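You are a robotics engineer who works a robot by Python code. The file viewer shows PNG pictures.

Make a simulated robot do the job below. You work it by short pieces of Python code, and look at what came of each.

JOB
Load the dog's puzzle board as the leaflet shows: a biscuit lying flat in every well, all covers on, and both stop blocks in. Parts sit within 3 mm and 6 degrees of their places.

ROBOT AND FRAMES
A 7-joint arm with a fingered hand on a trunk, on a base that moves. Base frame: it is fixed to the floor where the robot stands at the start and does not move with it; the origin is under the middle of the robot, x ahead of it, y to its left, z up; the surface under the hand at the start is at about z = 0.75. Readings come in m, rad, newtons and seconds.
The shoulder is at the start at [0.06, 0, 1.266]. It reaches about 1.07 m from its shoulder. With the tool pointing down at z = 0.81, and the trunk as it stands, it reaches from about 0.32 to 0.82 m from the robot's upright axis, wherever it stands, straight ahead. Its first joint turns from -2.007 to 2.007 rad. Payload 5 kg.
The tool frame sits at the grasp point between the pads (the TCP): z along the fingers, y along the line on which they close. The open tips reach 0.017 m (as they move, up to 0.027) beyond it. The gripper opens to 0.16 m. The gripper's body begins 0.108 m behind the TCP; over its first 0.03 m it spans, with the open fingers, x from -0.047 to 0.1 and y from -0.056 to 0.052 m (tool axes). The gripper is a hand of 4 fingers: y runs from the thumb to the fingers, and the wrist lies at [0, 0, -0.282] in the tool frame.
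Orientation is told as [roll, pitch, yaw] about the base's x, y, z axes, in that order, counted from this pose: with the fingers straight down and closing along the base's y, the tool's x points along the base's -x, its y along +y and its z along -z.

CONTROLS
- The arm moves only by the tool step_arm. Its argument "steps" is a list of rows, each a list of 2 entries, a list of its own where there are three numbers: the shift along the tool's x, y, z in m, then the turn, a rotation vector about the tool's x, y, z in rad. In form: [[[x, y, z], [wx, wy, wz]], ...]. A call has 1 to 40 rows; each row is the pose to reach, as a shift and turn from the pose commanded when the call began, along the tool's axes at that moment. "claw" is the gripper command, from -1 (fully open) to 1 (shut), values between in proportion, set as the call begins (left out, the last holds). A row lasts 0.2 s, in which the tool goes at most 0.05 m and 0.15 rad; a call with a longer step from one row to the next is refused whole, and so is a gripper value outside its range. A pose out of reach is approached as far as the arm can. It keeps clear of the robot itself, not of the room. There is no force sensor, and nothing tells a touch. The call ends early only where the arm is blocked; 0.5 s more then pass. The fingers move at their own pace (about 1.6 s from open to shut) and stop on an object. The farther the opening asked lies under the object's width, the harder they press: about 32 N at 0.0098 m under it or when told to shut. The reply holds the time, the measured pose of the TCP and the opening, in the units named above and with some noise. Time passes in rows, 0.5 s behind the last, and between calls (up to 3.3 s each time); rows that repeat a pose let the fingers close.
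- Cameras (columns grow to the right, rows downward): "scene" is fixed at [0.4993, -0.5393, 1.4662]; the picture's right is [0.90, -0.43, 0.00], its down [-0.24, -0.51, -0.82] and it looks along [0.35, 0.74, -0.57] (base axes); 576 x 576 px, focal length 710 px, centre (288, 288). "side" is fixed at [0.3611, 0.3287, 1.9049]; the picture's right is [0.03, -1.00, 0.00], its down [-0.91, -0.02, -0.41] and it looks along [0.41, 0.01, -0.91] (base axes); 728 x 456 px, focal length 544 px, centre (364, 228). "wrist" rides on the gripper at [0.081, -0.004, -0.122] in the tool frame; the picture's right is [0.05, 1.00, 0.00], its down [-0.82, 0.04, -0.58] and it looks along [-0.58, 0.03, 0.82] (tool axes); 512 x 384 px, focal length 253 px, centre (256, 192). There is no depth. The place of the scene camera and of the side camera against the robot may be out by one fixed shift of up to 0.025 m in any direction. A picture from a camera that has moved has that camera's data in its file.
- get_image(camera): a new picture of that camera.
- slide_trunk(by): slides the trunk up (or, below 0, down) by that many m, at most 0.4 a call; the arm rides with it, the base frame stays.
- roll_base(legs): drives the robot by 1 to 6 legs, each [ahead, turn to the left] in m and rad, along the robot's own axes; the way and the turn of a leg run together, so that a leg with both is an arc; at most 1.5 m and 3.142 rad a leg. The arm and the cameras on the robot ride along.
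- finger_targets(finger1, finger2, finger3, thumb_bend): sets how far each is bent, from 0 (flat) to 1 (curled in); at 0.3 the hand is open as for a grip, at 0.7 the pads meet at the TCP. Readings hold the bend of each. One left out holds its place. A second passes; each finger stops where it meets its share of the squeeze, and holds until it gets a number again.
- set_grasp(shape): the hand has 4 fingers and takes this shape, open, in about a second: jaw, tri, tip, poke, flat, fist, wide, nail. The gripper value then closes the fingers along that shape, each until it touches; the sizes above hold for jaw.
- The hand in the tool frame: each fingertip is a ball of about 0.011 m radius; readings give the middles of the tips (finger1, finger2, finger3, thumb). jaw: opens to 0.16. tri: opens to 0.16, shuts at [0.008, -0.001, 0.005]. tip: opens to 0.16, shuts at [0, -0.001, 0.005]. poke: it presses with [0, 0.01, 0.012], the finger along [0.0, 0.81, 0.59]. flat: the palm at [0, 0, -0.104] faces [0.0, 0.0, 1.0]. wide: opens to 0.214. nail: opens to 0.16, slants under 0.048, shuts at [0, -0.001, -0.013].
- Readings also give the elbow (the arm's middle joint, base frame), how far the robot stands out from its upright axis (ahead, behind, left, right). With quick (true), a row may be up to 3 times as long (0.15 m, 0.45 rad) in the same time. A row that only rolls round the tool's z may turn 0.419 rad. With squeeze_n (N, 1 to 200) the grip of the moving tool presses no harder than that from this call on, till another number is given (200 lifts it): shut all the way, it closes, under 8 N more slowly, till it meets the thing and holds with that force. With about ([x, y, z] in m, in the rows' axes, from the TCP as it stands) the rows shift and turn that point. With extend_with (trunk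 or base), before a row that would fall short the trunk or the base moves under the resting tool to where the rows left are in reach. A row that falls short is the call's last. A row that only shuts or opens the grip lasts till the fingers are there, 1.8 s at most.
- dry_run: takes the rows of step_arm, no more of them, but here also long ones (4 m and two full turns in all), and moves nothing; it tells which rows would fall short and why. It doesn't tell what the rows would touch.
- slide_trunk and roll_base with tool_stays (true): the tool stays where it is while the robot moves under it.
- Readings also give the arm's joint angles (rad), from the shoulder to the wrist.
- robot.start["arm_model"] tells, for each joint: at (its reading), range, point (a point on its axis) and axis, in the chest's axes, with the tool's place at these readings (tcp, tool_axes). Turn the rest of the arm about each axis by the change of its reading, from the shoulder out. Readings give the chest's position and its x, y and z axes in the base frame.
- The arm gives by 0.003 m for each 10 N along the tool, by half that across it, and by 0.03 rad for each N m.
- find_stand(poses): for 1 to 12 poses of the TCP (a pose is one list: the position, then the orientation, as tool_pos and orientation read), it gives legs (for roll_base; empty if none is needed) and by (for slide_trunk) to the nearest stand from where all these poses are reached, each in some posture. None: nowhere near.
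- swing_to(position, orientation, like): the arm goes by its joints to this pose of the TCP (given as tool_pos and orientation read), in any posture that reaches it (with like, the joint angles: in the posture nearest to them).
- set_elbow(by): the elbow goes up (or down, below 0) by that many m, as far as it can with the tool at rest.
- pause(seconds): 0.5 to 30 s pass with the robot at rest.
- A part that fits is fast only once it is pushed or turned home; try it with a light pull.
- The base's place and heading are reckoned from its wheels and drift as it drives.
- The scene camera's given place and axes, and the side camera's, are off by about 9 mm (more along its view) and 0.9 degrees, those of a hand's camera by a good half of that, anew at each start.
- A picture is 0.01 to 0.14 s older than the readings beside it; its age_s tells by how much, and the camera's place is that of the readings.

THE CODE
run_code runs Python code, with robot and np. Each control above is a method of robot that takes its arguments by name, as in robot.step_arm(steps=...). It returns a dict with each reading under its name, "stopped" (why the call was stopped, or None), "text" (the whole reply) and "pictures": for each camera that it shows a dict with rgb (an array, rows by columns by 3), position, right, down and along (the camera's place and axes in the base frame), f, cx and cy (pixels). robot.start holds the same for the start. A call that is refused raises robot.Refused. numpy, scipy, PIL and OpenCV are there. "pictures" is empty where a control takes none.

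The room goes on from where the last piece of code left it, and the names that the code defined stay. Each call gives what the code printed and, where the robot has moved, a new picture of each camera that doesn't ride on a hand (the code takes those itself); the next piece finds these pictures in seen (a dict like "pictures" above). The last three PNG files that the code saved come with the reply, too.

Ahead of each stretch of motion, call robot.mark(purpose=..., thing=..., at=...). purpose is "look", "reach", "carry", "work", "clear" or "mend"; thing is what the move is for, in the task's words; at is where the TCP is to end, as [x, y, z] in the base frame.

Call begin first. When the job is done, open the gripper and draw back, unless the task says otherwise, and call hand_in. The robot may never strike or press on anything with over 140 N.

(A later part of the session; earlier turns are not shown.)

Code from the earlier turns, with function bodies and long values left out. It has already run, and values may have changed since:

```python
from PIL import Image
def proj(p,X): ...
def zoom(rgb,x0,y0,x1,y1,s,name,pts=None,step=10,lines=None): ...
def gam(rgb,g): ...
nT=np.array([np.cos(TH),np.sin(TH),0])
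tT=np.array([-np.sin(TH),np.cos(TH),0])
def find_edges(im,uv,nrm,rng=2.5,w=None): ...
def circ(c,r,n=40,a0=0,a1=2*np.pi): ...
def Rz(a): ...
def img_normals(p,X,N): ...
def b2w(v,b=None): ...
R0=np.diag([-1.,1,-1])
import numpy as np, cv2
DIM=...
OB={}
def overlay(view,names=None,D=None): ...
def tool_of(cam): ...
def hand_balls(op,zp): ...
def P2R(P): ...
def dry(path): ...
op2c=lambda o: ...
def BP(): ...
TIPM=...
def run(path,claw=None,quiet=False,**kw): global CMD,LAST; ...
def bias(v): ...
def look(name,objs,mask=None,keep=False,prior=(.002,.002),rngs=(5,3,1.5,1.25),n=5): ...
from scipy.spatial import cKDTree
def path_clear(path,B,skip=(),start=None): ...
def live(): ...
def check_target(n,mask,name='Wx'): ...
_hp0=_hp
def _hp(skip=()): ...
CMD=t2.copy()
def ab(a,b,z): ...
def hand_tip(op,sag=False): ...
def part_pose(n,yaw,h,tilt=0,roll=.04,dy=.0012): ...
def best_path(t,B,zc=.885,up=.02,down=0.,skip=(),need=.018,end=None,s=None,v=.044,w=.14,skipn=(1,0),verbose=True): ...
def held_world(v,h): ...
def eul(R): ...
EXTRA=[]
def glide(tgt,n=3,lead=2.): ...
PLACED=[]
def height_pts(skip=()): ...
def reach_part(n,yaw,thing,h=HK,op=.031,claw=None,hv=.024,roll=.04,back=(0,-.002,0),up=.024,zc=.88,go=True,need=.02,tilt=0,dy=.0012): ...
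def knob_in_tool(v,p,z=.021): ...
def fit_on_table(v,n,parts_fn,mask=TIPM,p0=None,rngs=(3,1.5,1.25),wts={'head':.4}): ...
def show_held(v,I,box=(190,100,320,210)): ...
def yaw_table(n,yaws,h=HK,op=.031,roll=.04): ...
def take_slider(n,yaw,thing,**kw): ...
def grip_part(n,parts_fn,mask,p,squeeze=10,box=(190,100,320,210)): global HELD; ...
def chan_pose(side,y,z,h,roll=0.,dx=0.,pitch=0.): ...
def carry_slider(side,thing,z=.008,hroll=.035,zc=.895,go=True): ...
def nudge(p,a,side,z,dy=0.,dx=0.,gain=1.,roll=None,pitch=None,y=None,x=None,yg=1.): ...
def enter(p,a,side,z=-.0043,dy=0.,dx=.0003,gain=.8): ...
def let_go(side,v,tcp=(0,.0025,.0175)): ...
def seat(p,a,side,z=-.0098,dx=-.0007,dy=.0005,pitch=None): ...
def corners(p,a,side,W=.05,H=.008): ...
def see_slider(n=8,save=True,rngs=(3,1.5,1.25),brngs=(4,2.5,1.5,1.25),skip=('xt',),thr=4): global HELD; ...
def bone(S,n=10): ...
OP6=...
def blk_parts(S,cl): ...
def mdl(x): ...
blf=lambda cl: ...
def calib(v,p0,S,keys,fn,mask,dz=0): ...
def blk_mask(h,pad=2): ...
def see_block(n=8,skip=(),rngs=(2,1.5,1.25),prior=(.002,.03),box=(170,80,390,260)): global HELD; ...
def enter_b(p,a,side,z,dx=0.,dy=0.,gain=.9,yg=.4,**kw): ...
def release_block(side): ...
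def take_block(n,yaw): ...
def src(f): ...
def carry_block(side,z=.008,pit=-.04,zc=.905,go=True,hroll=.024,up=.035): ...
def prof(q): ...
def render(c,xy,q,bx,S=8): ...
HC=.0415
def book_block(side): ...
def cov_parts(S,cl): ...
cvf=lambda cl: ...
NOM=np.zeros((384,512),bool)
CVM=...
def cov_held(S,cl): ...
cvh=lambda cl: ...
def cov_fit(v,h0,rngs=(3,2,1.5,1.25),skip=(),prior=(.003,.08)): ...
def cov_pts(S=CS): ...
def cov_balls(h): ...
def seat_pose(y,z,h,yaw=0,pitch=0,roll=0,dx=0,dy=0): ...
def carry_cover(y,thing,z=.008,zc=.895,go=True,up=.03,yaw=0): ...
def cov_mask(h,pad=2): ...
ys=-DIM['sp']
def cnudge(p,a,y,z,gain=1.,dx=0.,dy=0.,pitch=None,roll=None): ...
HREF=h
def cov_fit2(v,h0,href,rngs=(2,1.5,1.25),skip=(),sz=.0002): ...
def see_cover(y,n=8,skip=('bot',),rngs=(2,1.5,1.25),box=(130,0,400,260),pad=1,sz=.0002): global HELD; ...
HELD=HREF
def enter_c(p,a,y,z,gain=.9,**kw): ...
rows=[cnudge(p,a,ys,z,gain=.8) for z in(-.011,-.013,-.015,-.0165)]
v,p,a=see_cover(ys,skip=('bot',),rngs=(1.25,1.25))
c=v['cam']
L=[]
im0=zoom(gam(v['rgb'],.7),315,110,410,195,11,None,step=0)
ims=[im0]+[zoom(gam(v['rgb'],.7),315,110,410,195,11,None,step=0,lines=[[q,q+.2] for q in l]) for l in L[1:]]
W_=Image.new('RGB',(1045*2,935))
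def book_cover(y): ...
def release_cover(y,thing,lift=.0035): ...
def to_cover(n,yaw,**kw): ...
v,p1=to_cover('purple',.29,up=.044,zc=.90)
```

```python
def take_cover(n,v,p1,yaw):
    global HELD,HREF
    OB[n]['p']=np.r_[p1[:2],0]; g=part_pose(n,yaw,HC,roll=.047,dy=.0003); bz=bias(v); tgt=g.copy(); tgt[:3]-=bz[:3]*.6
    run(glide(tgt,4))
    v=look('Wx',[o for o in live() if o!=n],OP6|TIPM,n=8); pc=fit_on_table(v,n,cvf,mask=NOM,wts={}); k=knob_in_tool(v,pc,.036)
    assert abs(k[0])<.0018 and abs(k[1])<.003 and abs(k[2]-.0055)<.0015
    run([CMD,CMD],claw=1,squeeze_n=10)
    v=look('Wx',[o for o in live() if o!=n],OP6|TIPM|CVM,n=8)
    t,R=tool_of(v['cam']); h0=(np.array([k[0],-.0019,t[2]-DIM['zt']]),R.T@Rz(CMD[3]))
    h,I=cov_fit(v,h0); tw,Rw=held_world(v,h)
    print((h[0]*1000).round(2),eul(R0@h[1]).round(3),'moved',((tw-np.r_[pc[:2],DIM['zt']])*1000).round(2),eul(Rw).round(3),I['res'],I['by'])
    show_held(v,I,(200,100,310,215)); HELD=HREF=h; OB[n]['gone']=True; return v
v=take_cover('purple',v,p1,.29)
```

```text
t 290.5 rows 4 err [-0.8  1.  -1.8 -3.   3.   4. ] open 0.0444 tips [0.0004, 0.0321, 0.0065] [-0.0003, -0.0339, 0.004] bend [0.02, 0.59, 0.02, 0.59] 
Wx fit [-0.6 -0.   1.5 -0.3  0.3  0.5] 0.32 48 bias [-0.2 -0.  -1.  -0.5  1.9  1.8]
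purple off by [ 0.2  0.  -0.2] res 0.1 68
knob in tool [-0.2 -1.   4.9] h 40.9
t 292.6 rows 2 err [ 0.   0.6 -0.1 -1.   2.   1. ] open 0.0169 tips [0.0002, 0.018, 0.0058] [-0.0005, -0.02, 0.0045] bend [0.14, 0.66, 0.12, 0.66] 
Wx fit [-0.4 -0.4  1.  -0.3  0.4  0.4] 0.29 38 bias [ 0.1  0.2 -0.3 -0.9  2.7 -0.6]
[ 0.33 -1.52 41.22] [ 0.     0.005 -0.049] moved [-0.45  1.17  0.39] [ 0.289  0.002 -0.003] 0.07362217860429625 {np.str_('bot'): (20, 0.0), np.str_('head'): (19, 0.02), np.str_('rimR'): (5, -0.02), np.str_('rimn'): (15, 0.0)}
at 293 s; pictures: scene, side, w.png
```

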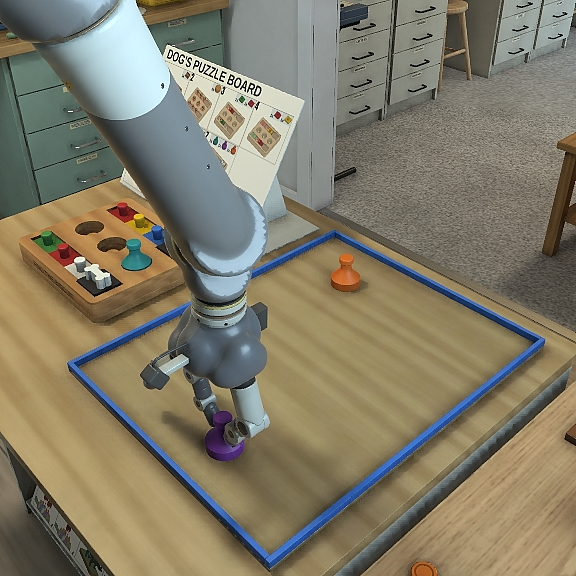

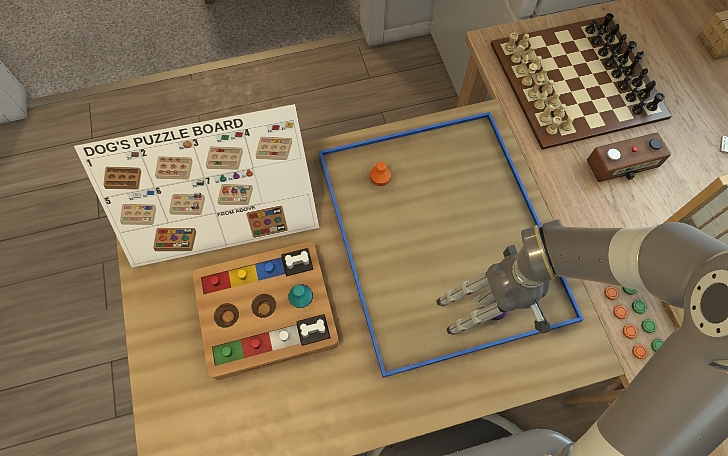

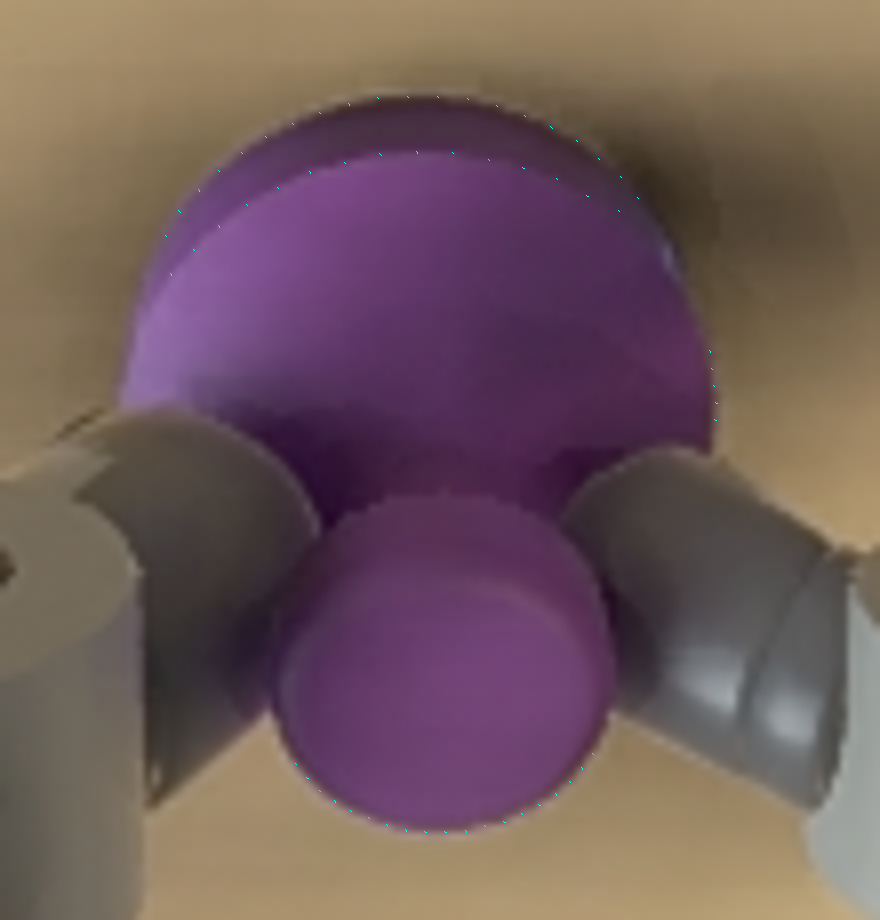

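```python
ys=0.
for zc in(.915,.925,.935):
    path=carry_cover(ys,'purple cover',go=False,zc=zc,up=.02)
path=carry_cover(ys,'purple cover',go=False,zc=.93,up=.02); print(path.round(4))
B=hand_tip(.018,True)+cov_balls(HELD); print([path_clear(path[i:i+1],B,start=path[i-1])[:2] for i in range(1,len(path))])
```

```text
bow 0.11 skew 0 clear 0.0197 placed rows 16
hover [0.6747 0.5278 0.8719 0.2955 0.0049 0.0491] whole way (0.0194, 'placed', 12) every row is in reach
bow 0.06 skew 0 clear 0.0167 placed rows 15
hover [0.6747 0.5278 0.8719 0.2955 0.0049 0.0491] whole way (0.0165, 'placed', 11) every row is in reach
bow 0.02 skew 0 clear 0.0183 placed rows 15
hover [0.6747 0.5278 0.8719 0.2955 0.0049 0.0491] whole way (0.0186, 'placed', 11) every row is in reach
bow 0.06 skew 0 clear 0.0188 placed rows 15
hover [0.6747 0.5278 0.8719 0.2955 0.0049 0.0491] whole way (0.0192, 'placed', 11) every row is in reach
[[6.925e-01 4.390e-02 8.484e-01 2.900e-01 0.000e+00 4.700e-02]
 [6.854e-01 5.930e-02 8.859e-01 2.902e-01 2.000e-04 4.710e-02]
 [6.742e-01 8.430e-02 9.198e-01 2.905e-01 5.000e-04 4.720e-02]
 [6.583e-01 1.227e-01 9.300e-01 2.910e-01 9.000e-04 4.740e-02]
 [6.441e-01 1.642e-01 9.300e-01 2.915e-01 1.400e-03 4.760e-02]
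 [6.337e-01 2.067e-01 9.300e-01 2.920e-01 1.800e-03 4.780e-02]
 [6.277e-01 2.502e-01 9.300e-01 2.926e-01 2.300e-03 4.800e-02]
 [6.264e-01 2.940e-01 9.300e-01 2.930e-01 2.700e-03 4.820e-02]
 [6.295e-01 3.377e-01 9.300e-01 2.935e-01 3.200e-03 4.840e-02]
 [6.361e-01 3.810e-01 9.300e-01 2.940e-01 3.600e-03 4.860e-02]
 [6.455e-01 4.239e-01 9.300e-01 2.944e-01 4.000e-03 4.870e-02]
 [6.566e-01 4.661e-01 9.272e-01 2.949e-01 4.400e-03 4.890e-02]
 [6.674e-01 5.033e-01 9.074e-01 2.953e-01 4.700e-03 4.900e-02]
 [6.743e-01 5.263e-01 8.814e-01 2.955e-01 4.900e-03 4.910e-02]
 [6.747e-01 5.278e-01 8.744e-01 2.955e-01 4.900e-03 4.910e-02]
 [6.747e-01 5.278e-01 8.719e-01 2.955e-01 4.900e-03 4.910e-02]]
[(0.047, 'tray'), (0.069, 'tray'), (0.0914, 'tray'), (0.0968, 'tray'), (0.097, 'tray'), (0.0891, 'placed'), (0.0759, 'placed'), (0.0599, 'placed'), (0.0446, 'placed'), (0.0366, 'placed'), (0.0253, 'placed'), (0.0192, 'placed'), (0.0169, 'board'), (0.0099, 'board'), (0.0074, 'board')]
at 293 s; pictures: scene, side
```

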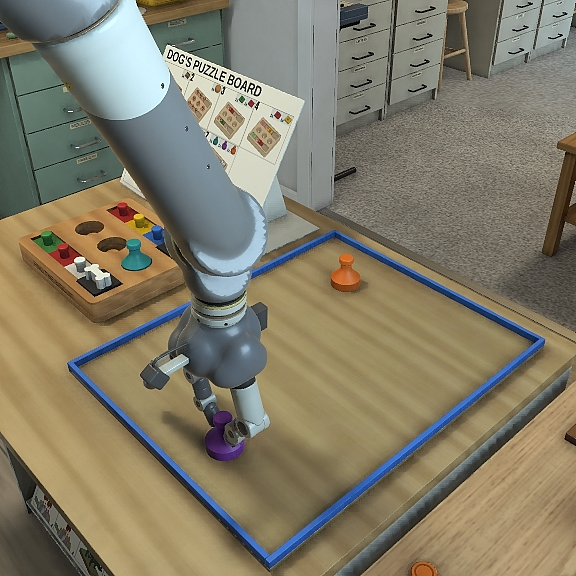

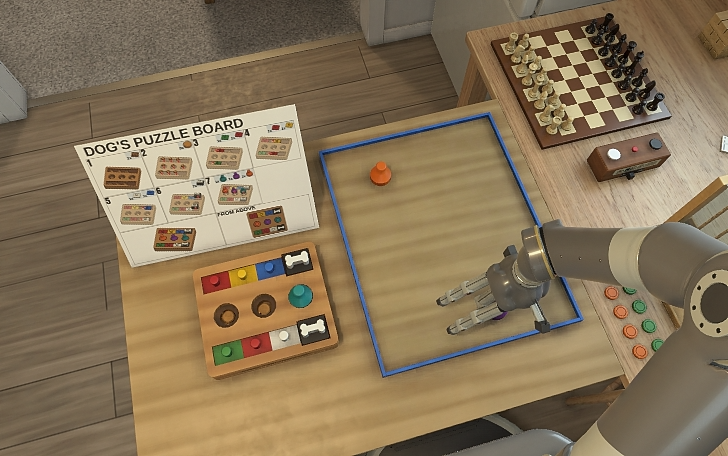

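```python
def carry_cover(y,thing,z=.0065,zc=.895,go=True,up=.03,yaw=0,down=.012):
    hov=seat_pose(y,z,HELD,yaw); hov[:3]-=[.0002,.0005,0]
    B=hand_tip(.018,True)+cov_balls(HELD)
    path=best_path(hov,B,zc=zc,up=up,down=down,need=.018,end=.005,skipn=(1,1)); path=np.vstack([path[:-1],path[-1]+[0,0,.0025,0,0,0],path[-1]])
    c=path_clear(path[1:-3],B,start=path[0]); d=dry(path).split('\n')[0]; print('hover',hov.round(4),'whole way',c,d)
    if go:
        assert c[0]>.012 and d.startswith('every') and path[-3][2]>path[-2][2]
        robot.mark(purpose='carry',thing=thing,at=(hov[:3]-[0,0,z+.013]).round(4).tolist()); run(path)
    return path
path=carry_cover(ys,'purple cover',zc=.933,up=.02,down=.032); print(path[-6:].round(4))
v,p,a=see_cover(ys)
```

```text
bow 0 skew 0 clear 0.0215 placed rows 15
hover [0.675  0.5278 0.8704 0.2955 0.0049 0.0491] whole way (0.0211, 'placed', 11) every row is in reach
t 296.3 rows 16 err [-0.4  1.6  0.  -0.5  5.1 -1.1] open 0.0158 tips [0.0002, 0.018, 0.0058] [-0.0005, -0.02, 0.0045] bend [0.26, 0.67, 0.26, 0.66] 
[[0.6787 0.4313 0.933  0.2944 0.004  0.0487]
 [0.677  0.4746 0.9306 0.2949 0.0044 0.0489]
 [0.6756 0.5139 0.9127 0.2954 0.0048 0.0491]
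 [0.675  0.5278 0.8812 0.2955 0.0049 0.0491]
 [0.675  0.5278 0.8729 0.2955 0.0049 0.0491]
 [0.675  0.5278 0.8704 0.2955 0.0049 0.0491]]
held [-0.19 -1.92 41.17] [ 0.    -0.007 -0.058] res 0.08 {'head': (19, -0.01), 'rimR': (5, -0.09), 'rimn': (15, -0.02)} | board fit [ 1.1 -0.5  0.  -1.9 -1.5 -0.6] 0.15 115 bias [ 1.   0.2 -0.1 -0.1  8.  -5.5]
cover from its seat [ 1.55 -1.11  6.47] yaw,pitch,roll [-0.0007 -0.02   -0.0144]
at 296 s; pictures: scene, side, w.png
```

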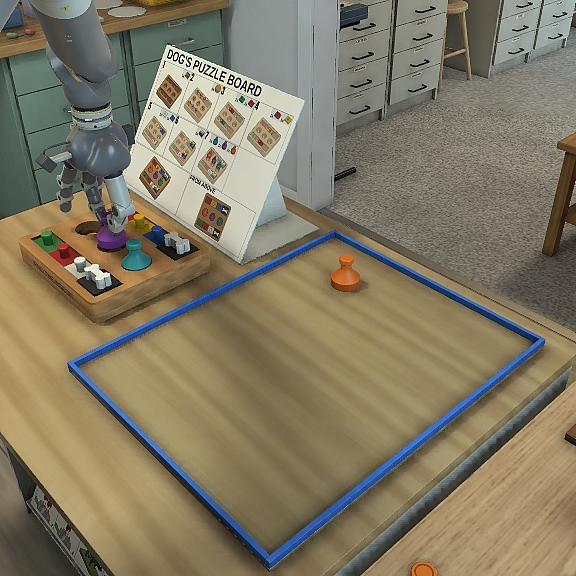

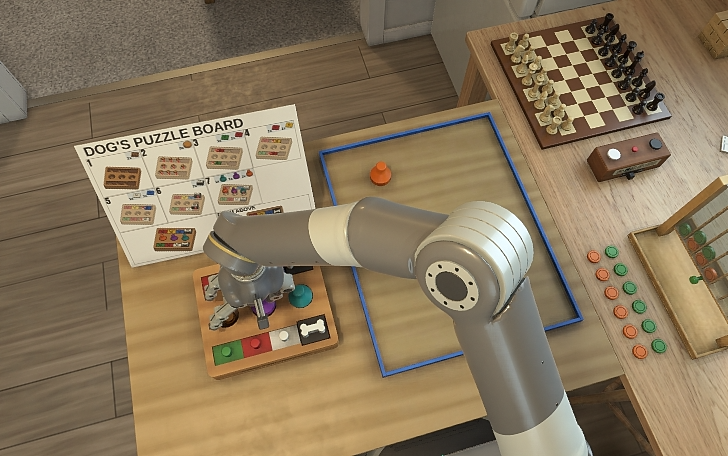

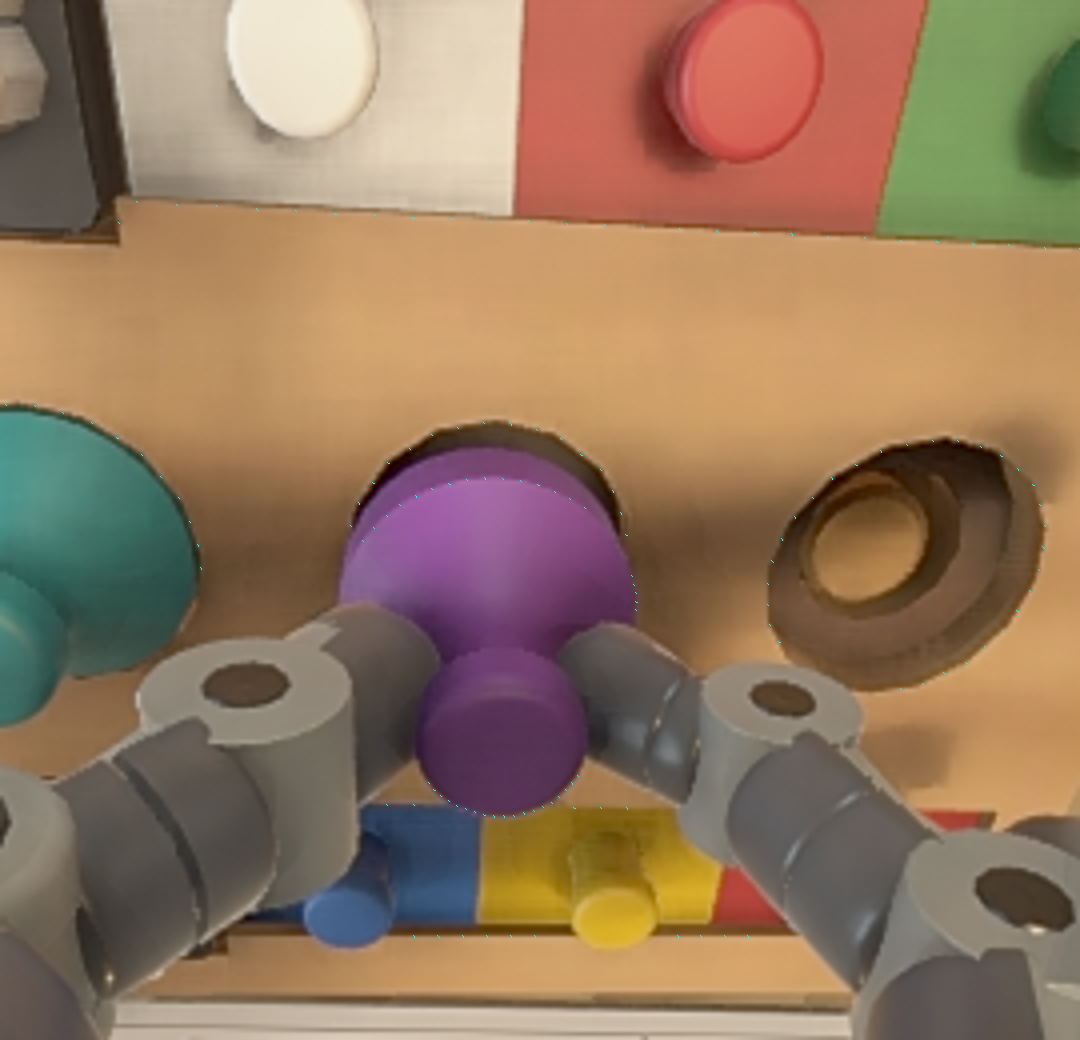

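```python
v,p,a=see_cover(ys,skip=())
tgt=cnudge(p,a,ys,.0028,gain=.8,pitch=a[1]*.4,roll=a[2]*.4); print(((tgt-CMD)*1000).round(1)); run(glide(tgt,2))
v,p,a=see_cover(ys); zoom(gam(v['rgb'],.7),205,98,300,170,12,'z.png',step=0)
```

```text
held [ 0.18 -2.01 41.38] [ 0.     0.007 -0.061] res 0.13 {'bot': (20, -0.11), 'head': (19, 0.06), 'rimR': (6, -0.04), 'rimn': (15, 0.16)} | board fit [ 1.1 -0.5  0.  -1.9 -1.5 -0.6] 0.15 115 bias [ 1.   0.2 -0.1 -0.1  8.  -5.5]
cover from its seat [ 1.18 -1.19  6.26] yaw,pitch,roll [-0.0001 -0.0064 -0.017 ]
[-0.9  0.3 -3.5  0.  -3.9 10.2]
t 297.1 rows 2 err [-0.7  1.1  0.3  0.5  3.9  4.6] open 0.0158 tips [0.0002, 0.018, 0.0058] [-0.0005, -0.02, 0.0045] bend [0.26, 0.67, 0.26, 0.66] 
held [-0.11 -1.96 41.17] [ 0.    -0.004 -0.058] res 0.07 {'head': (19, 0.02), 'rimR': (6, -0.04), 'rimn': (15, -0.0)} | board fit [ 0.8 -0.7 -0.5 -1.8 -1.2  0.7] 0.17 117 bias [0.7 0.7 0.3 0.2 7.1 0.8]
cover from its seat [0.36 0.59 3.37] yaw,pitch,roll [-0.0003 -0.0119  0.0024]
at 297 s; pictures: scene, side, w.png, z.png
```

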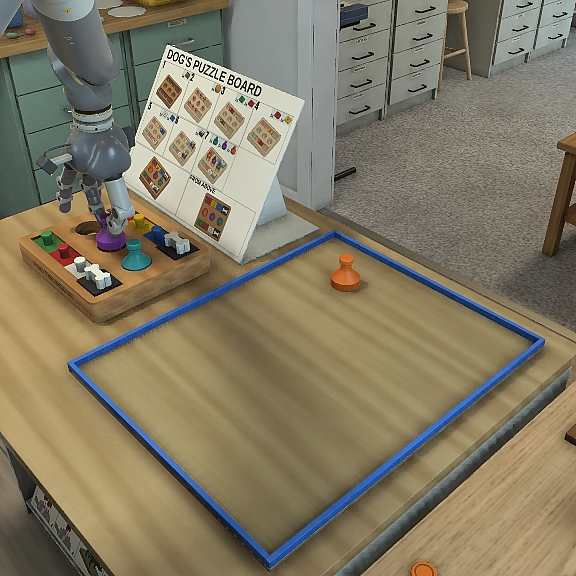

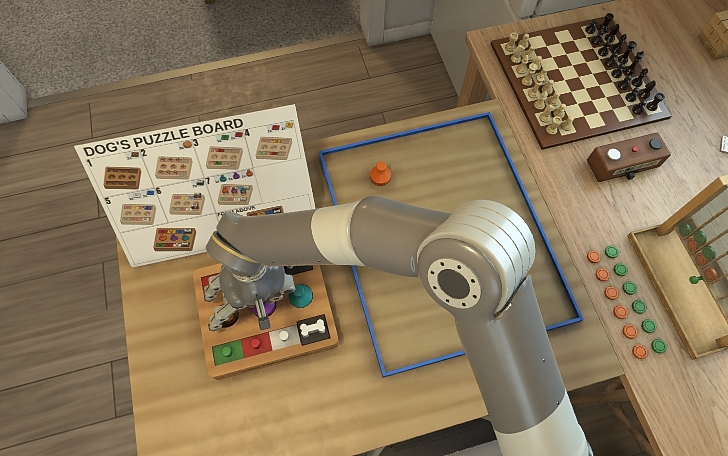

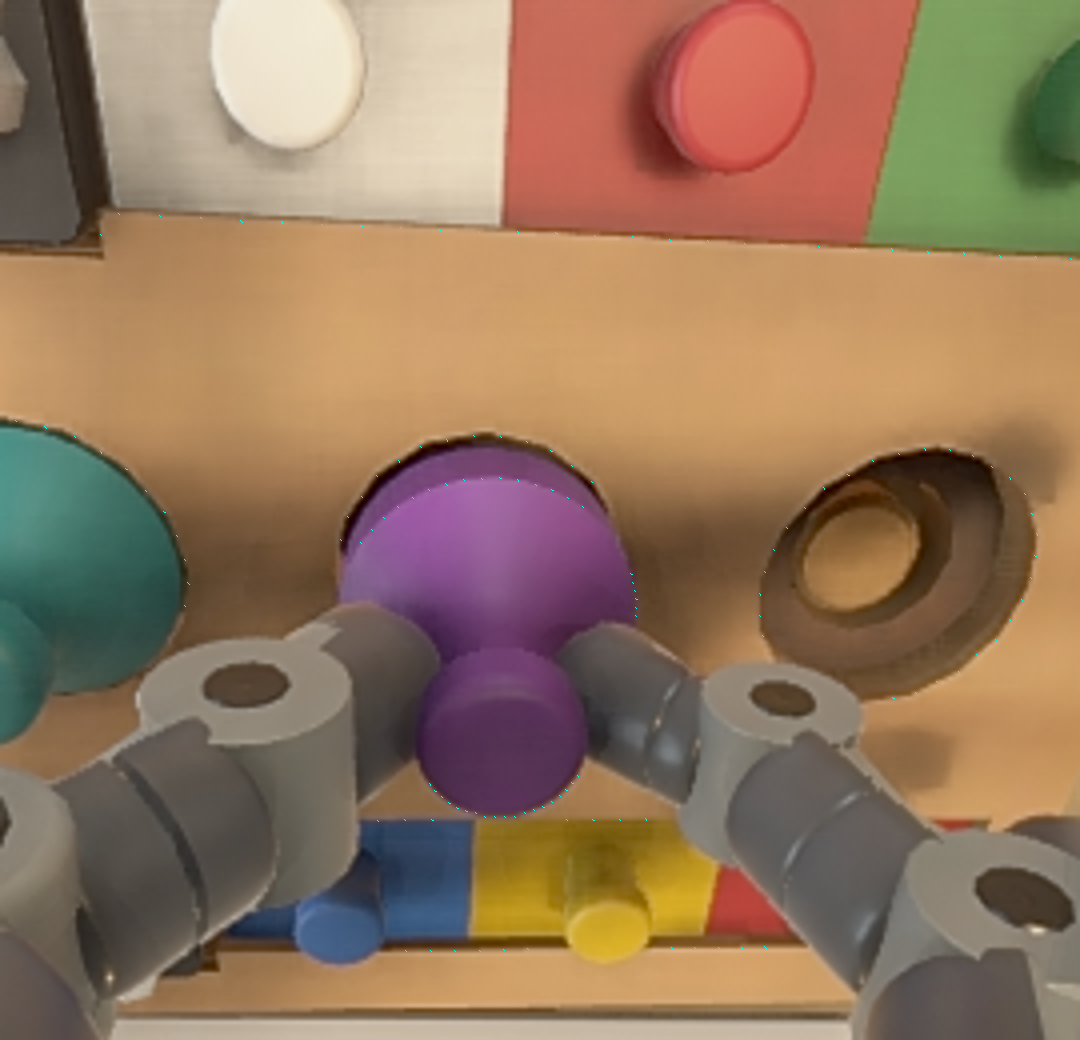

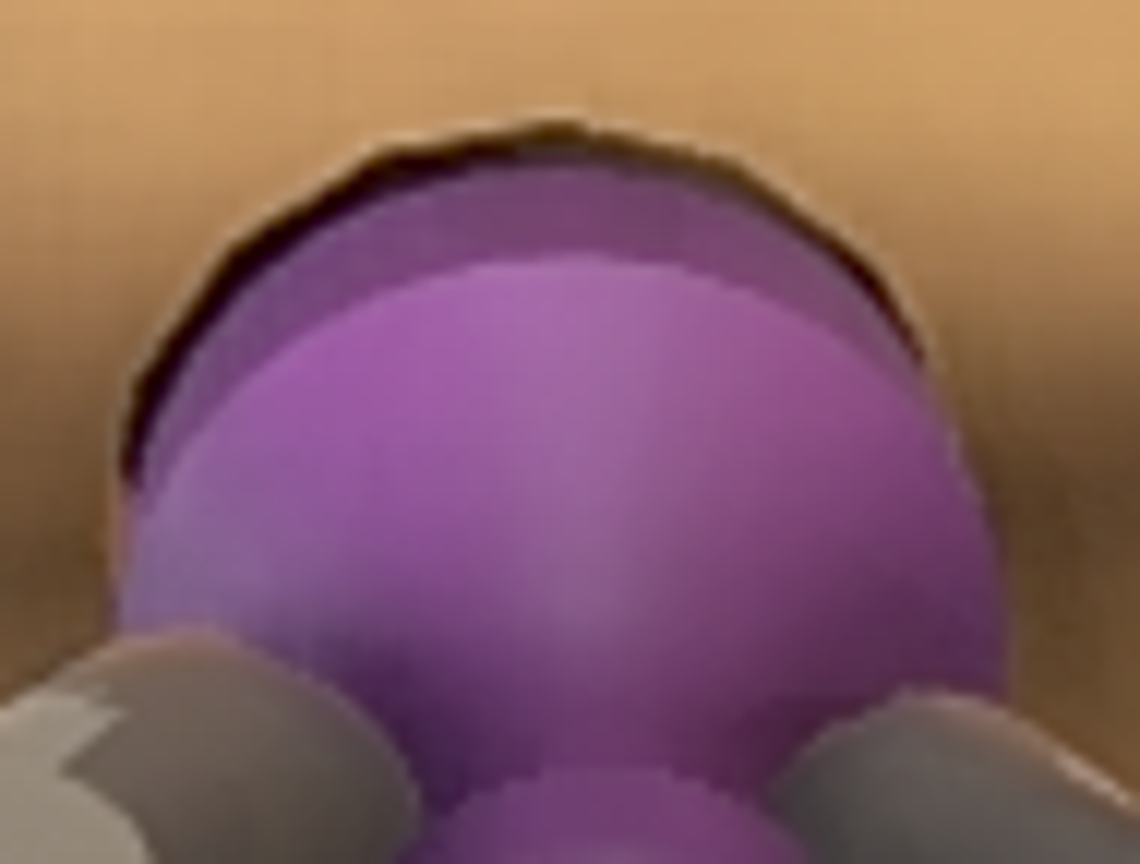

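```python
enter_c(p,a,ys,-.0028,gain=.8)
v,p,a=see_cover(ys); zoom(gam(v['rgb'],.7),205,98,300,170,12,'z.png',step=0)
```

```text
[-0.1 -0.5 -6.2 -0.   0.   0. ]
t 298.2 rows 4 err [-0.5  2.  -0.4  0.5  3.9  4.6] open 0.0158 tips [0.0002, 0.018, 0.0058] [-0.0005, -0.02, 0.0045] bend [0.26, 0.67, 0.26, 0.66] 
held [-0.07 -1.9  41.17] [ 0.    -0.003 -0.056] res 0.07 {'head': (19, 0.03), 'rimR': (6, -0.08), 'rimn': (16, -0.01)} | board fit [-0.2 -0.4  0.8 -2.5 -2.2 -1.3] 0.2 106 bias [0.6 0.9 0.5 0.4 7.  0.7]
cover from its seat [-0.05  0.43 -2.61] yaw,pitch,roll [-0.     -0.0114  0.0037]
at 298 s; pictures: scene, side, w.png, z.png
```

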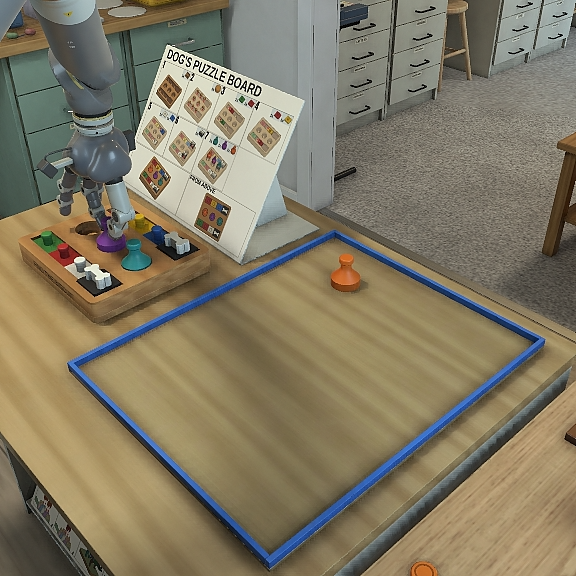

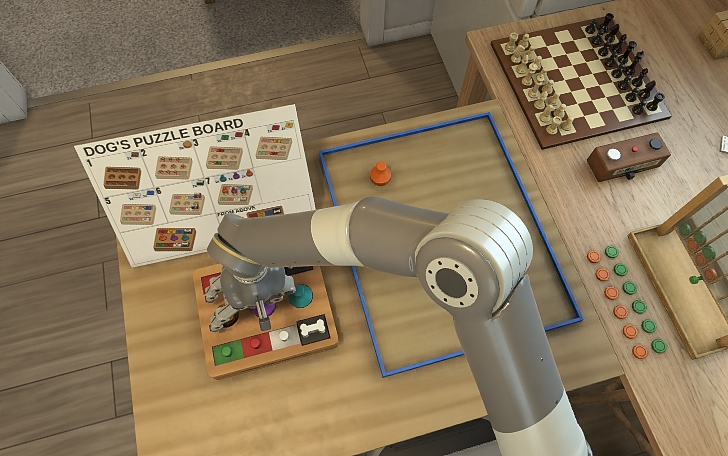

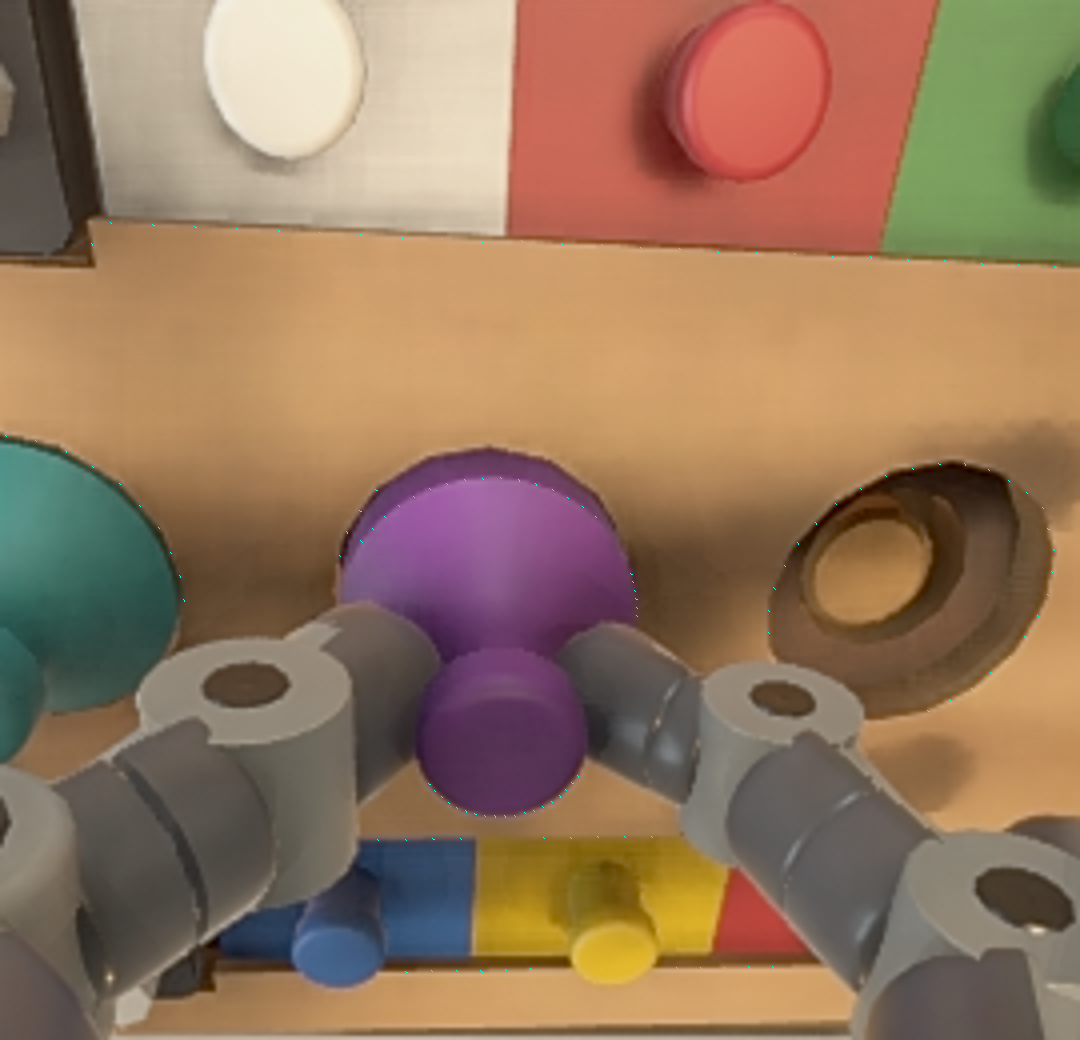

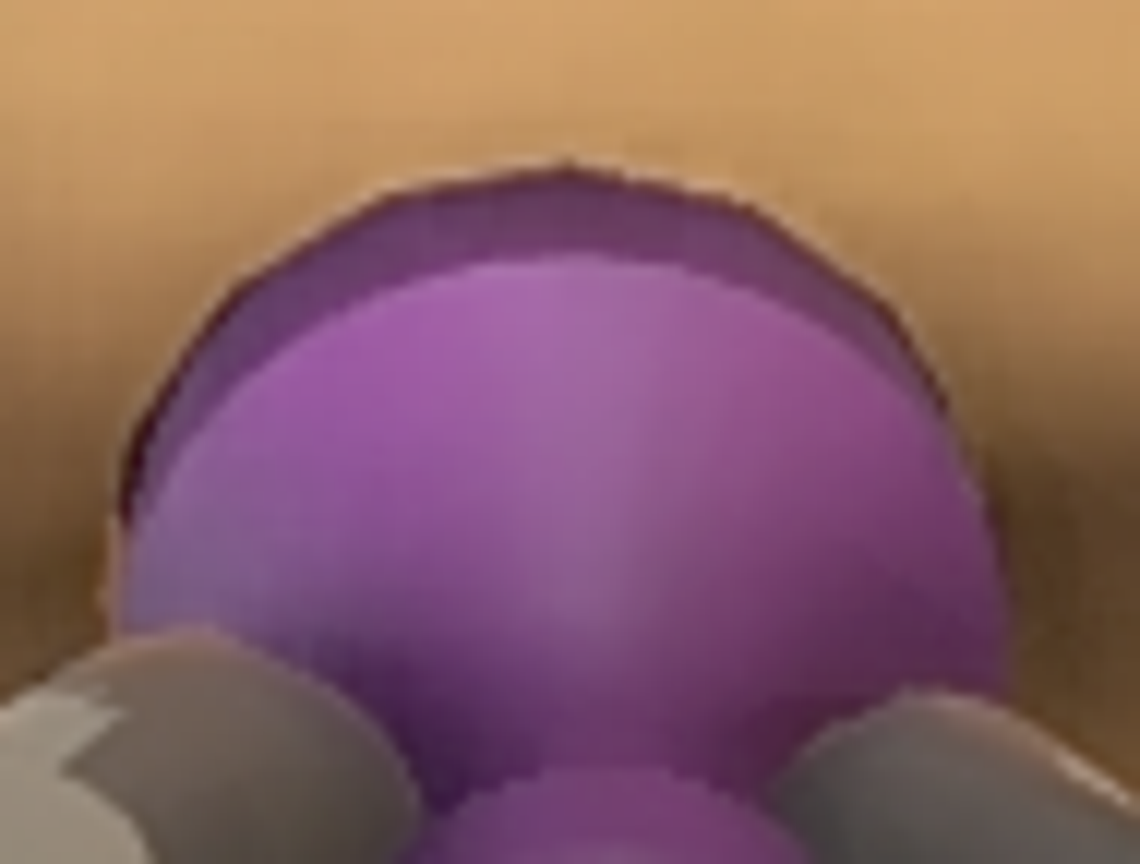

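```python
def press_cover(p,a,y,thing):
    robot.mark(purpose='work',thing=thing,at=(CMD[:3]+[0,0,-.013-p[2]]).round(4).tolist())
    rows=[cnudge(p,a,y,z,gain=.7) for z in(-.0045,-.0075,-.0105,-.013,-.015)]
    print(((np.array(rows)-CMD)*1000).round(1)); run(rows)
    r=see_cover(y,rngs=(1.25,1.25)); zoom(gam(r[0]['rgb'],.7),205,98,300,170,12,'z.png',step=0); return r
v,p,a=press_cover(p,a,ys,'purple cover')
yaw_table('orange',[-.4,-.2,0,.15,.3,.45],h=HC,op=.044,roll=.047)
```

```text
[[  0.1  -0.3  -1.9  -0.    0.    0. ]
 [  0.1  -0.3  -4.9  -0.    0.    0. ]
 [  0.1  -0.3  -7.9  -0.    0.    0. ]
 [  0.1  -0.3 -10.4  -0.    0.    0. ]
 [  0.1  -0.3 -12.4  -0.    0.    0. ]]
t 299.4 rows 5 err [-1.5  1.   1.9  1.5  6.9  4.6] open 0.0158 tips [0.0002, 0.018, 0.0058] [-0.0005, -0.02, 0.0045] bend [0.26, 0.67, 0.26, 0.66] 
held [ 2.01 -2.38 41.16] [-0.     0.052 -0.068] res 0.1 {'head': (19, -0.0), 'rimR': (6, 0.38), 'rimn': (16, -0.05)} | board fit [ 0.8 -0.4 -0.1 -1.5 -0.9 -0.9] 0.12 98 bias [ 0.3  0.3  2.8 -1.1  8.1  1.8]
cover from its seat [ -2.49  -0.84 -12.7 ] yaw,pitch,roll [ 0.0015  0.0424 -0.0072]
-0.4 [(np.float64(39.4), 'tray'), (np.float64(20.8), 'tray')]
-0.2 [(np.float64(39.4), 'tray'), (np.float64(25.0), 'tray')]
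0 [(np.float64(39.4), 'tray'), (np.float64(23.9), 'tray')]
0.15 [(np.float64(37.3), 'leaflet'), (np.float64(24.6), 'tray')]
0.3 [(np.float64(27.5), 'leaflet'), (np.float64(26.5), 'tray')]
0.45 [(np.float64(26.3), 'leaflet'), (np.float64(24.5), 'tray')]
at 299 s; pictures: scene, side, w.png, z.png
```

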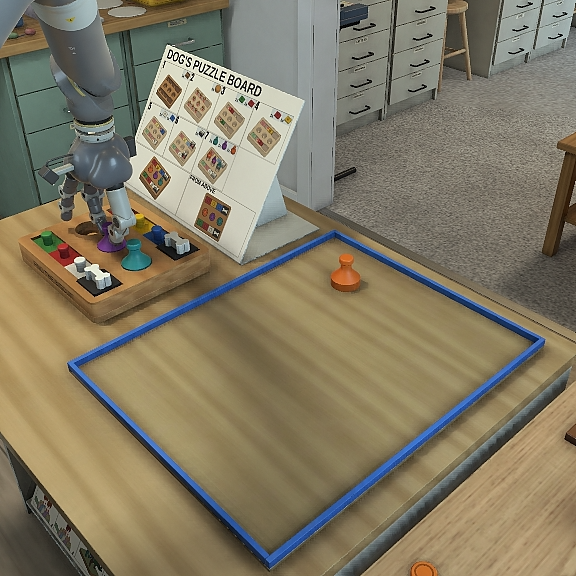

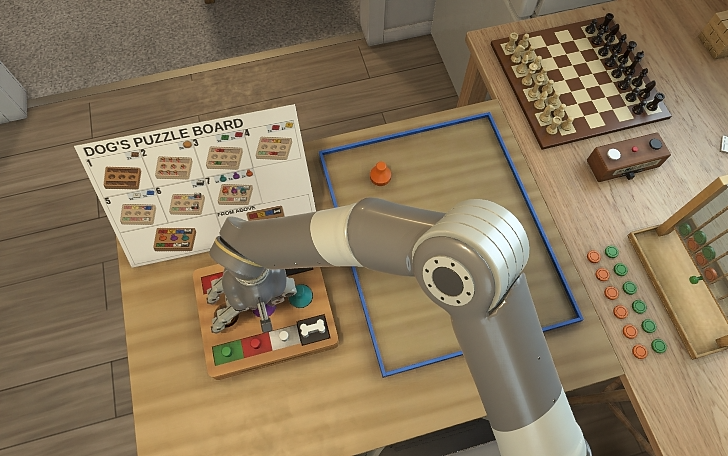

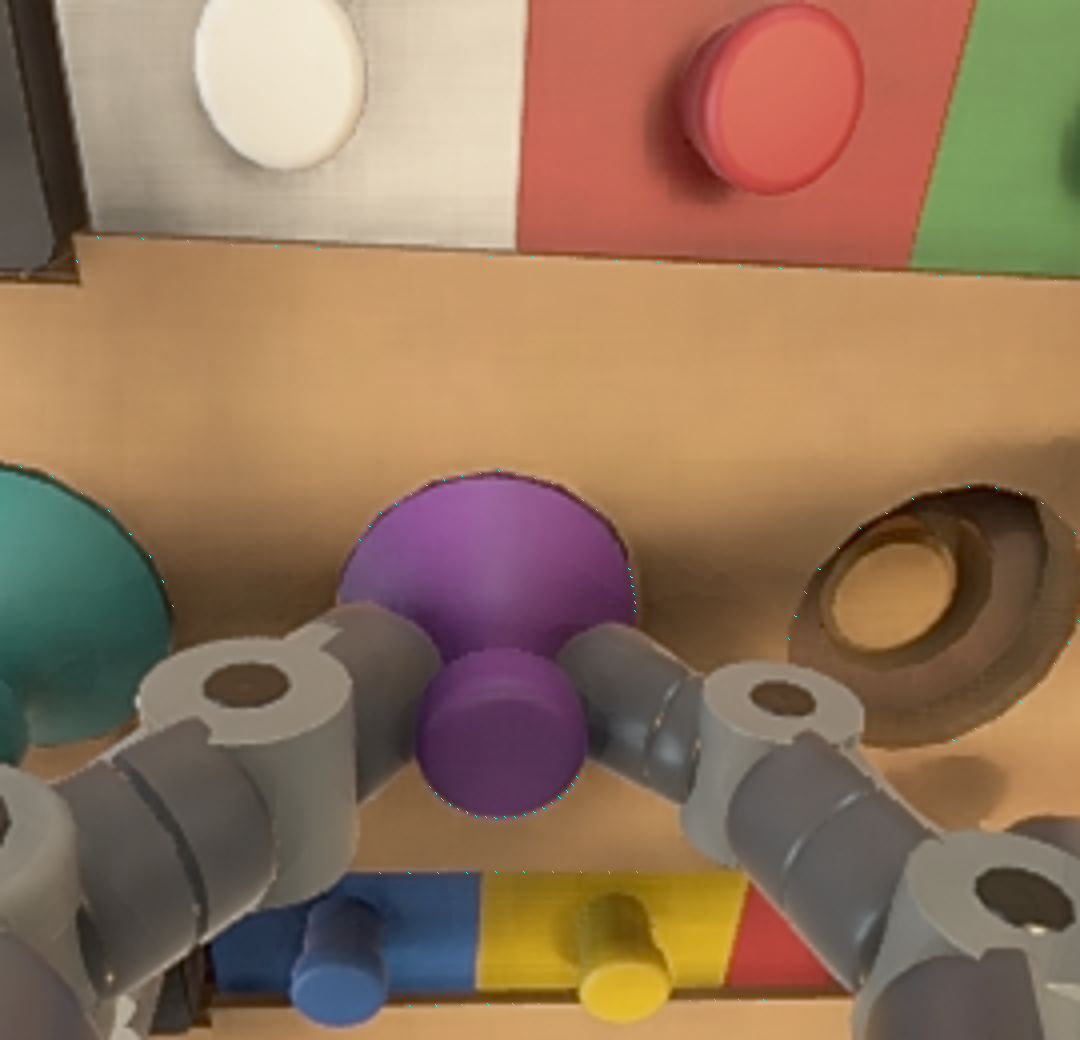

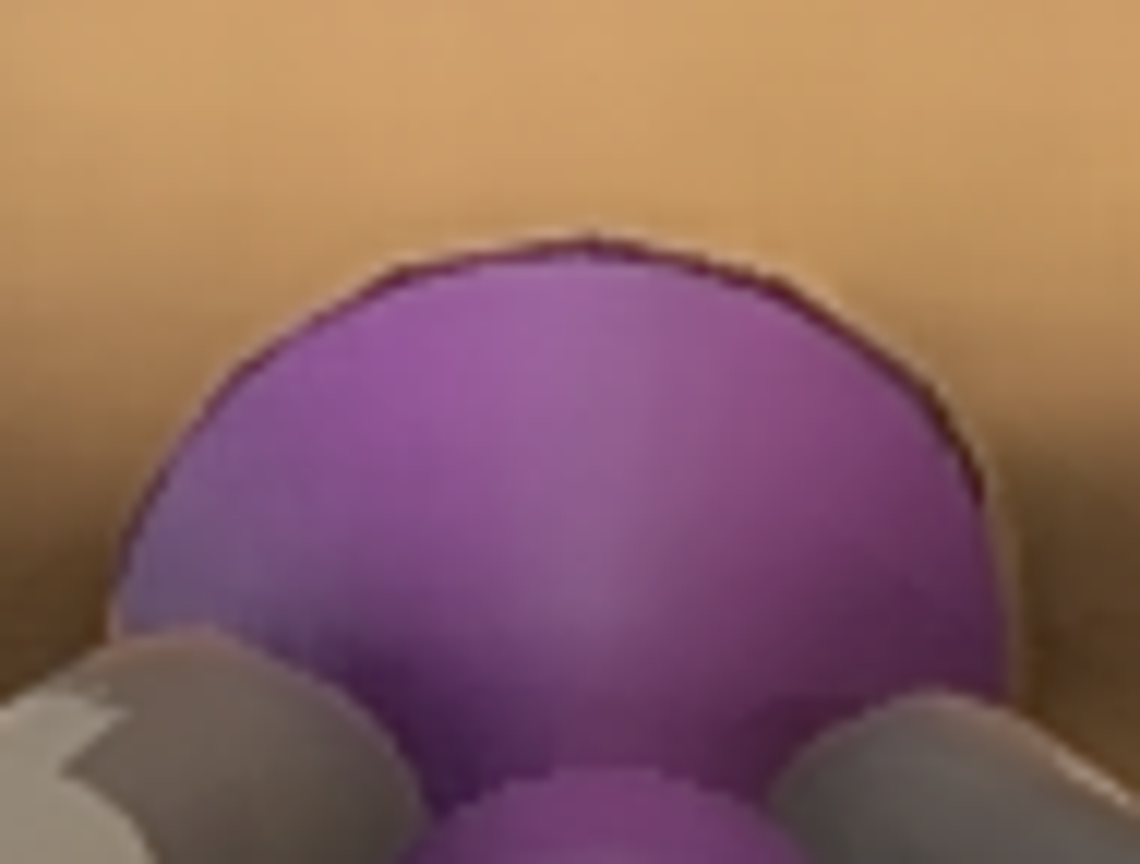

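```python
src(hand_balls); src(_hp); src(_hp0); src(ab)
P_,Ln_=height_pts(); Lf=P_[Ln_=='leaflet']; print(Lf.min(0),Lf.max(0)); print(ab(OB['orange']['p'][:2]) if True else '')
for yaw in(-.5,-.3,0):
    g,path=reach_part('orange',yaw,'orange cover',h=HC,op=.044,hv=.03,roll=.047,back=(0,0,0),dy=.0003,up=.044,zc=.905,go=False)
    tr=cKDTree(Lf); Bb=hand_tip(.044)+[(np.array([0,0,z]),.06) for z in(-.14,-.18,-.22,-.28,-.33)]
    print(yaw,min(min(tr.query(np.array([b[0] for b in Bb])@P2R(P).T+P[:3])[0]-[b[1] for b in Bb]) for P in list(path)+[g]), dry([g]).split('\n')[0] if False else '')
print(path.round(4))
```

```text
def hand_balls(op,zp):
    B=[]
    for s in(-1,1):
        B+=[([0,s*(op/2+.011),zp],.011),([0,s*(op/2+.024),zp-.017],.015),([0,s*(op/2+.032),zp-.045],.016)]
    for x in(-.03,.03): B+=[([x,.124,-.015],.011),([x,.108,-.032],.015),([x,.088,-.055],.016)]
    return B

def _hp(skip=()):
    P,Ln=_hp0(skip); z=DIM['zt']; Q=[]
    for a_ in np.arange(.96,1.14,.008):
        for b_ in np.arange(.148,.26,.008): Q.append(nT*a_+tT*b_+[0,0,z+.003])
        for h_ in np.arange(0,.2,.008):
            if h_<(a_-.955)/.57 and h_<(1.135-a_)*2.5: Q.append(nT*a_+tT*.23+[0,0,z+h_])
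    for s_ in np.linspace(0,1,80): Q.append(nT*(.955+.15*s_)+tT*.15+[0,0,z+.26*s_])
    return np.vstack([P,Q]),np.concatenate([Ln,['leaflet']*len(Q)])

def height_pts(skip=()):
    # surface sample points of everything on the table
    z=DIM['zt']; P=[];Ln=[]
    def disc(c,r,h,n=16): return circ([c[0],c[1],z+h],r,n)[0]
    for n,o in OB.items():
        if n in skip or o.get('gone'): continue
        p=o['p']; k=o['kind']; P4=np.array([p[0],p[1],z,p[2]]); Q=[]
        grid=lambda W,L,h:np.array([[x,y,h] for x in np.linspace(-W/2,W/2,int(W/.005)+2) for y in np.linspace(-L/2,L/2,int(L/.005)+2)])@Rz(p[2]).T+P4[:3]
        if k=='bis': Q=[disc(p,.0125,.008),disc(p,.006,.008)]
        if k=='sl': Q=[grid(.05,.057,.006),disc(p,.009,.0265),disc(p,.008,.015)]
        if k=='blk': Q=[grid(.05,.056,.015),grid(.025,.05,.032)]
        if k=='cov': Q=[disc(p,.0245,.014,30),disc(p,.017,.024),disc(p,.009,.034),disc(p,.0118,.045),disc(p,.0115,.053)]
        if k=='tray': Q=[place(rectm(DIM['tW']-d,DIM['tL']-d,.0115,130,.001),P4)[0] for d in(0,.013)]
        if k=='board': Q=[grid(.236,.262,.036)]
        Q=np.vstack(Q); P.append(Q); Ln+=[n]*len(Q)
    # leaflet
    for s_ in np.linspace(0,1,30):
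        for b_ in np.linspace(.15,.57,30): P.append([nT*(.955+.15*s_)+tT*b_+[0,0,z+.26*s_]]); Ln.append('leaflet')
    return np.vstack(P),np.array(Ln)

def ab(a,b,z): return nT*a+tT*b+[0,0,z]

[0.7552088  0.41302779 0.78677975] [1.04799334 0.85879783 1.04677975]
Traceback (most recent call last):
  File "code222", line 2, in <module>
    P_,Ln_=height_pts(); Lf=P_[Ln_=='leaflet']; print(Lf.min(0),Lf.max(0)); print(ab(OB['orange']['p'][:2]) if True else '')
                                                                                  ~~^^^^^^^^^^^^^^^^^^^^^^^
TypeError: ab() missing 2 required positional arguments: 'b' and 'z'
at 299 s; pictures: none, as the robot has not moved
```

```python
po=np.r_[OB['orange']['p'][:2],0]; print('a,b',po@nT,po@tT)
for yaw in(-.5,-.3,0):
    g,path=reach_part('orange',yaw,'orange cover',h=HC,op=.044,hv=.03,roll=.047,back=(0,0,0),dy=.0003,up=.046,zc=.92,go=False)
    tr=cKDTree(Lf); Bb=hand_tip(.044)+[(np.array([0,0,z]),.06) for z in(-.14,-.18,-.22,-.28,-.33)]
    print(yaw,[round(min(tr.query(np.array([b[0] for b in Bb])@P2R(P).T+P[:3])[0]-[b[1] for b in Bb]),3) for P in list(path)+[g]]); print(dry(np.vstack([path,g])).split('\n')[0])
    if yaw==-.3: print(path.round(4)); B=hand_tip(.044); print([path_clear(path[i:i+1],B,start=path[i-1])[:2] for i in range(1,len(path))])
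```

```text
a,b 1.0496082546228935 -0.004821152439339807
bow 0.11 skew 0 clear -0.0023 leaflet rows 14
whole way (-0.0058, 'leaflet', 9) every row is in reach
-0.5 [np.float64(0.153), np.float64(0.171), np.float64(0.177), np.float64(0.168), np.float64(0.148), np.float64(0.12), np.float64(0.088), np.float64(0.054), np.float64(0.019), np.float64(0.011), np.float64(-0.002), np.float64(0.038), np.float64(0.068), np.float64(0.075), np.float64(0.063)]
every row is in reach
bow 0.04 skew 0 clear -0.0056 leaflet rows 13
whole way (-0.0067, 'leaflet', 8) every row is in reach
-0.3 [np.float64(0.153), np.float64(0.165), np.float64(0.153), np.float64(0.13), np.float64(0.104), np.float64(0.077), np.float64(0.047), np.float64(0.017), np.float64(-0.005), np.float64(-0.002), np.float64(0.02), np.float64(0.054), np.float64(0.062), np.float64(0.056)]
every row is in reach
[[ 6.7410e-01  5.2730e-01  8.6740e-01  2.9550e-01  1.1000e-03  5.9400e-02]
 [ 6.8130e-01  5.1820e-01  9.0310e-01  2.7550e-01  1.0000e-03  5.9000e-02]
 [ 7.0590e-01  4.8800e-01  9.1910e-01  2.0860e-01  9.0000e-04  5.7600e-02]
 [ 7.3450e-01  4.5650e-01  9.2000e-01  1.3750e-01  8.0000e-04  5.6100e-02]
 [ 7.6550e-01  4.2740e-01  9.2000e-01  6.9300e-02  7.0000e-04  5.4700e-02]
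 [ 7.9900e-01  4.0120e-01  9.2000e-01  4.9000e-03  6.0000e-04  5.3300e-02]
 [ 8.3440e-01  3.7770e-01  9.2000e-01 -5.5700e-02  4.0000e-04  5.2100e-02]
 [ 8.7130e-01  3.5650e-01  9.2000e-01 -1.1280e-01  3.0000e-04  5.0900e-02]
 [ 9.0920e-01  3.3720e-01  9.2000e-01 -1.6730e-01  2.0000e-04  4.9800e-02]
 [ 9.4740e-01  3.1910e-01  9.1680e-01 -2.1960e-01  1.0000e-04  4.8700e-02]
 [ 9.8120e-01  3.0400e-01  8.9650e-01 -2.6440e-01  1.0000e-04  4.7700e-02]
 [ 1.0045e+00  2.9370e-01  8.7010e-01 -2.9490e-01  0.0000e+00  4.7100e-02]
 [ 1.0084e+00  2.9200e-01  8.5830e-01 -3.0000e-01  0.0000e+00  4.7000e-02]]
[(0.0158, 'placed'), (0.0271, 'placed'), (0.0389, 'placed'), (0.0532, 'placed'), (0.0606, 'placed'), (0.0473, 'leaflet'), (0.0171, 'leaflet'), (-0.0052, 'leaflet'), (-0.0067, 'leaflet'), (-0.0054, 'leaflet'), (0.0204, 'orange'), (0.013, 'orange')]
bow 0.06 skew -0.8 clear -0.0036 leaflet rows 13
whole way (-0.0036, 'leaflet', 8) every row is in reach
0 [np.float64(0.154), np.float64(0.169), np.float64(0.168), np.float64(0.154), np.float64(0.134), np.float64(0.109), np.float64(0.08), np.float64(0.049), np.float64(0.017), np.float64(-0.004), np.float64(-0.002), np.float64(0.029), np.float64(0.038), np.float64(0.05)]
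every row is in reach
at 299 s; pictures: scene, side
```

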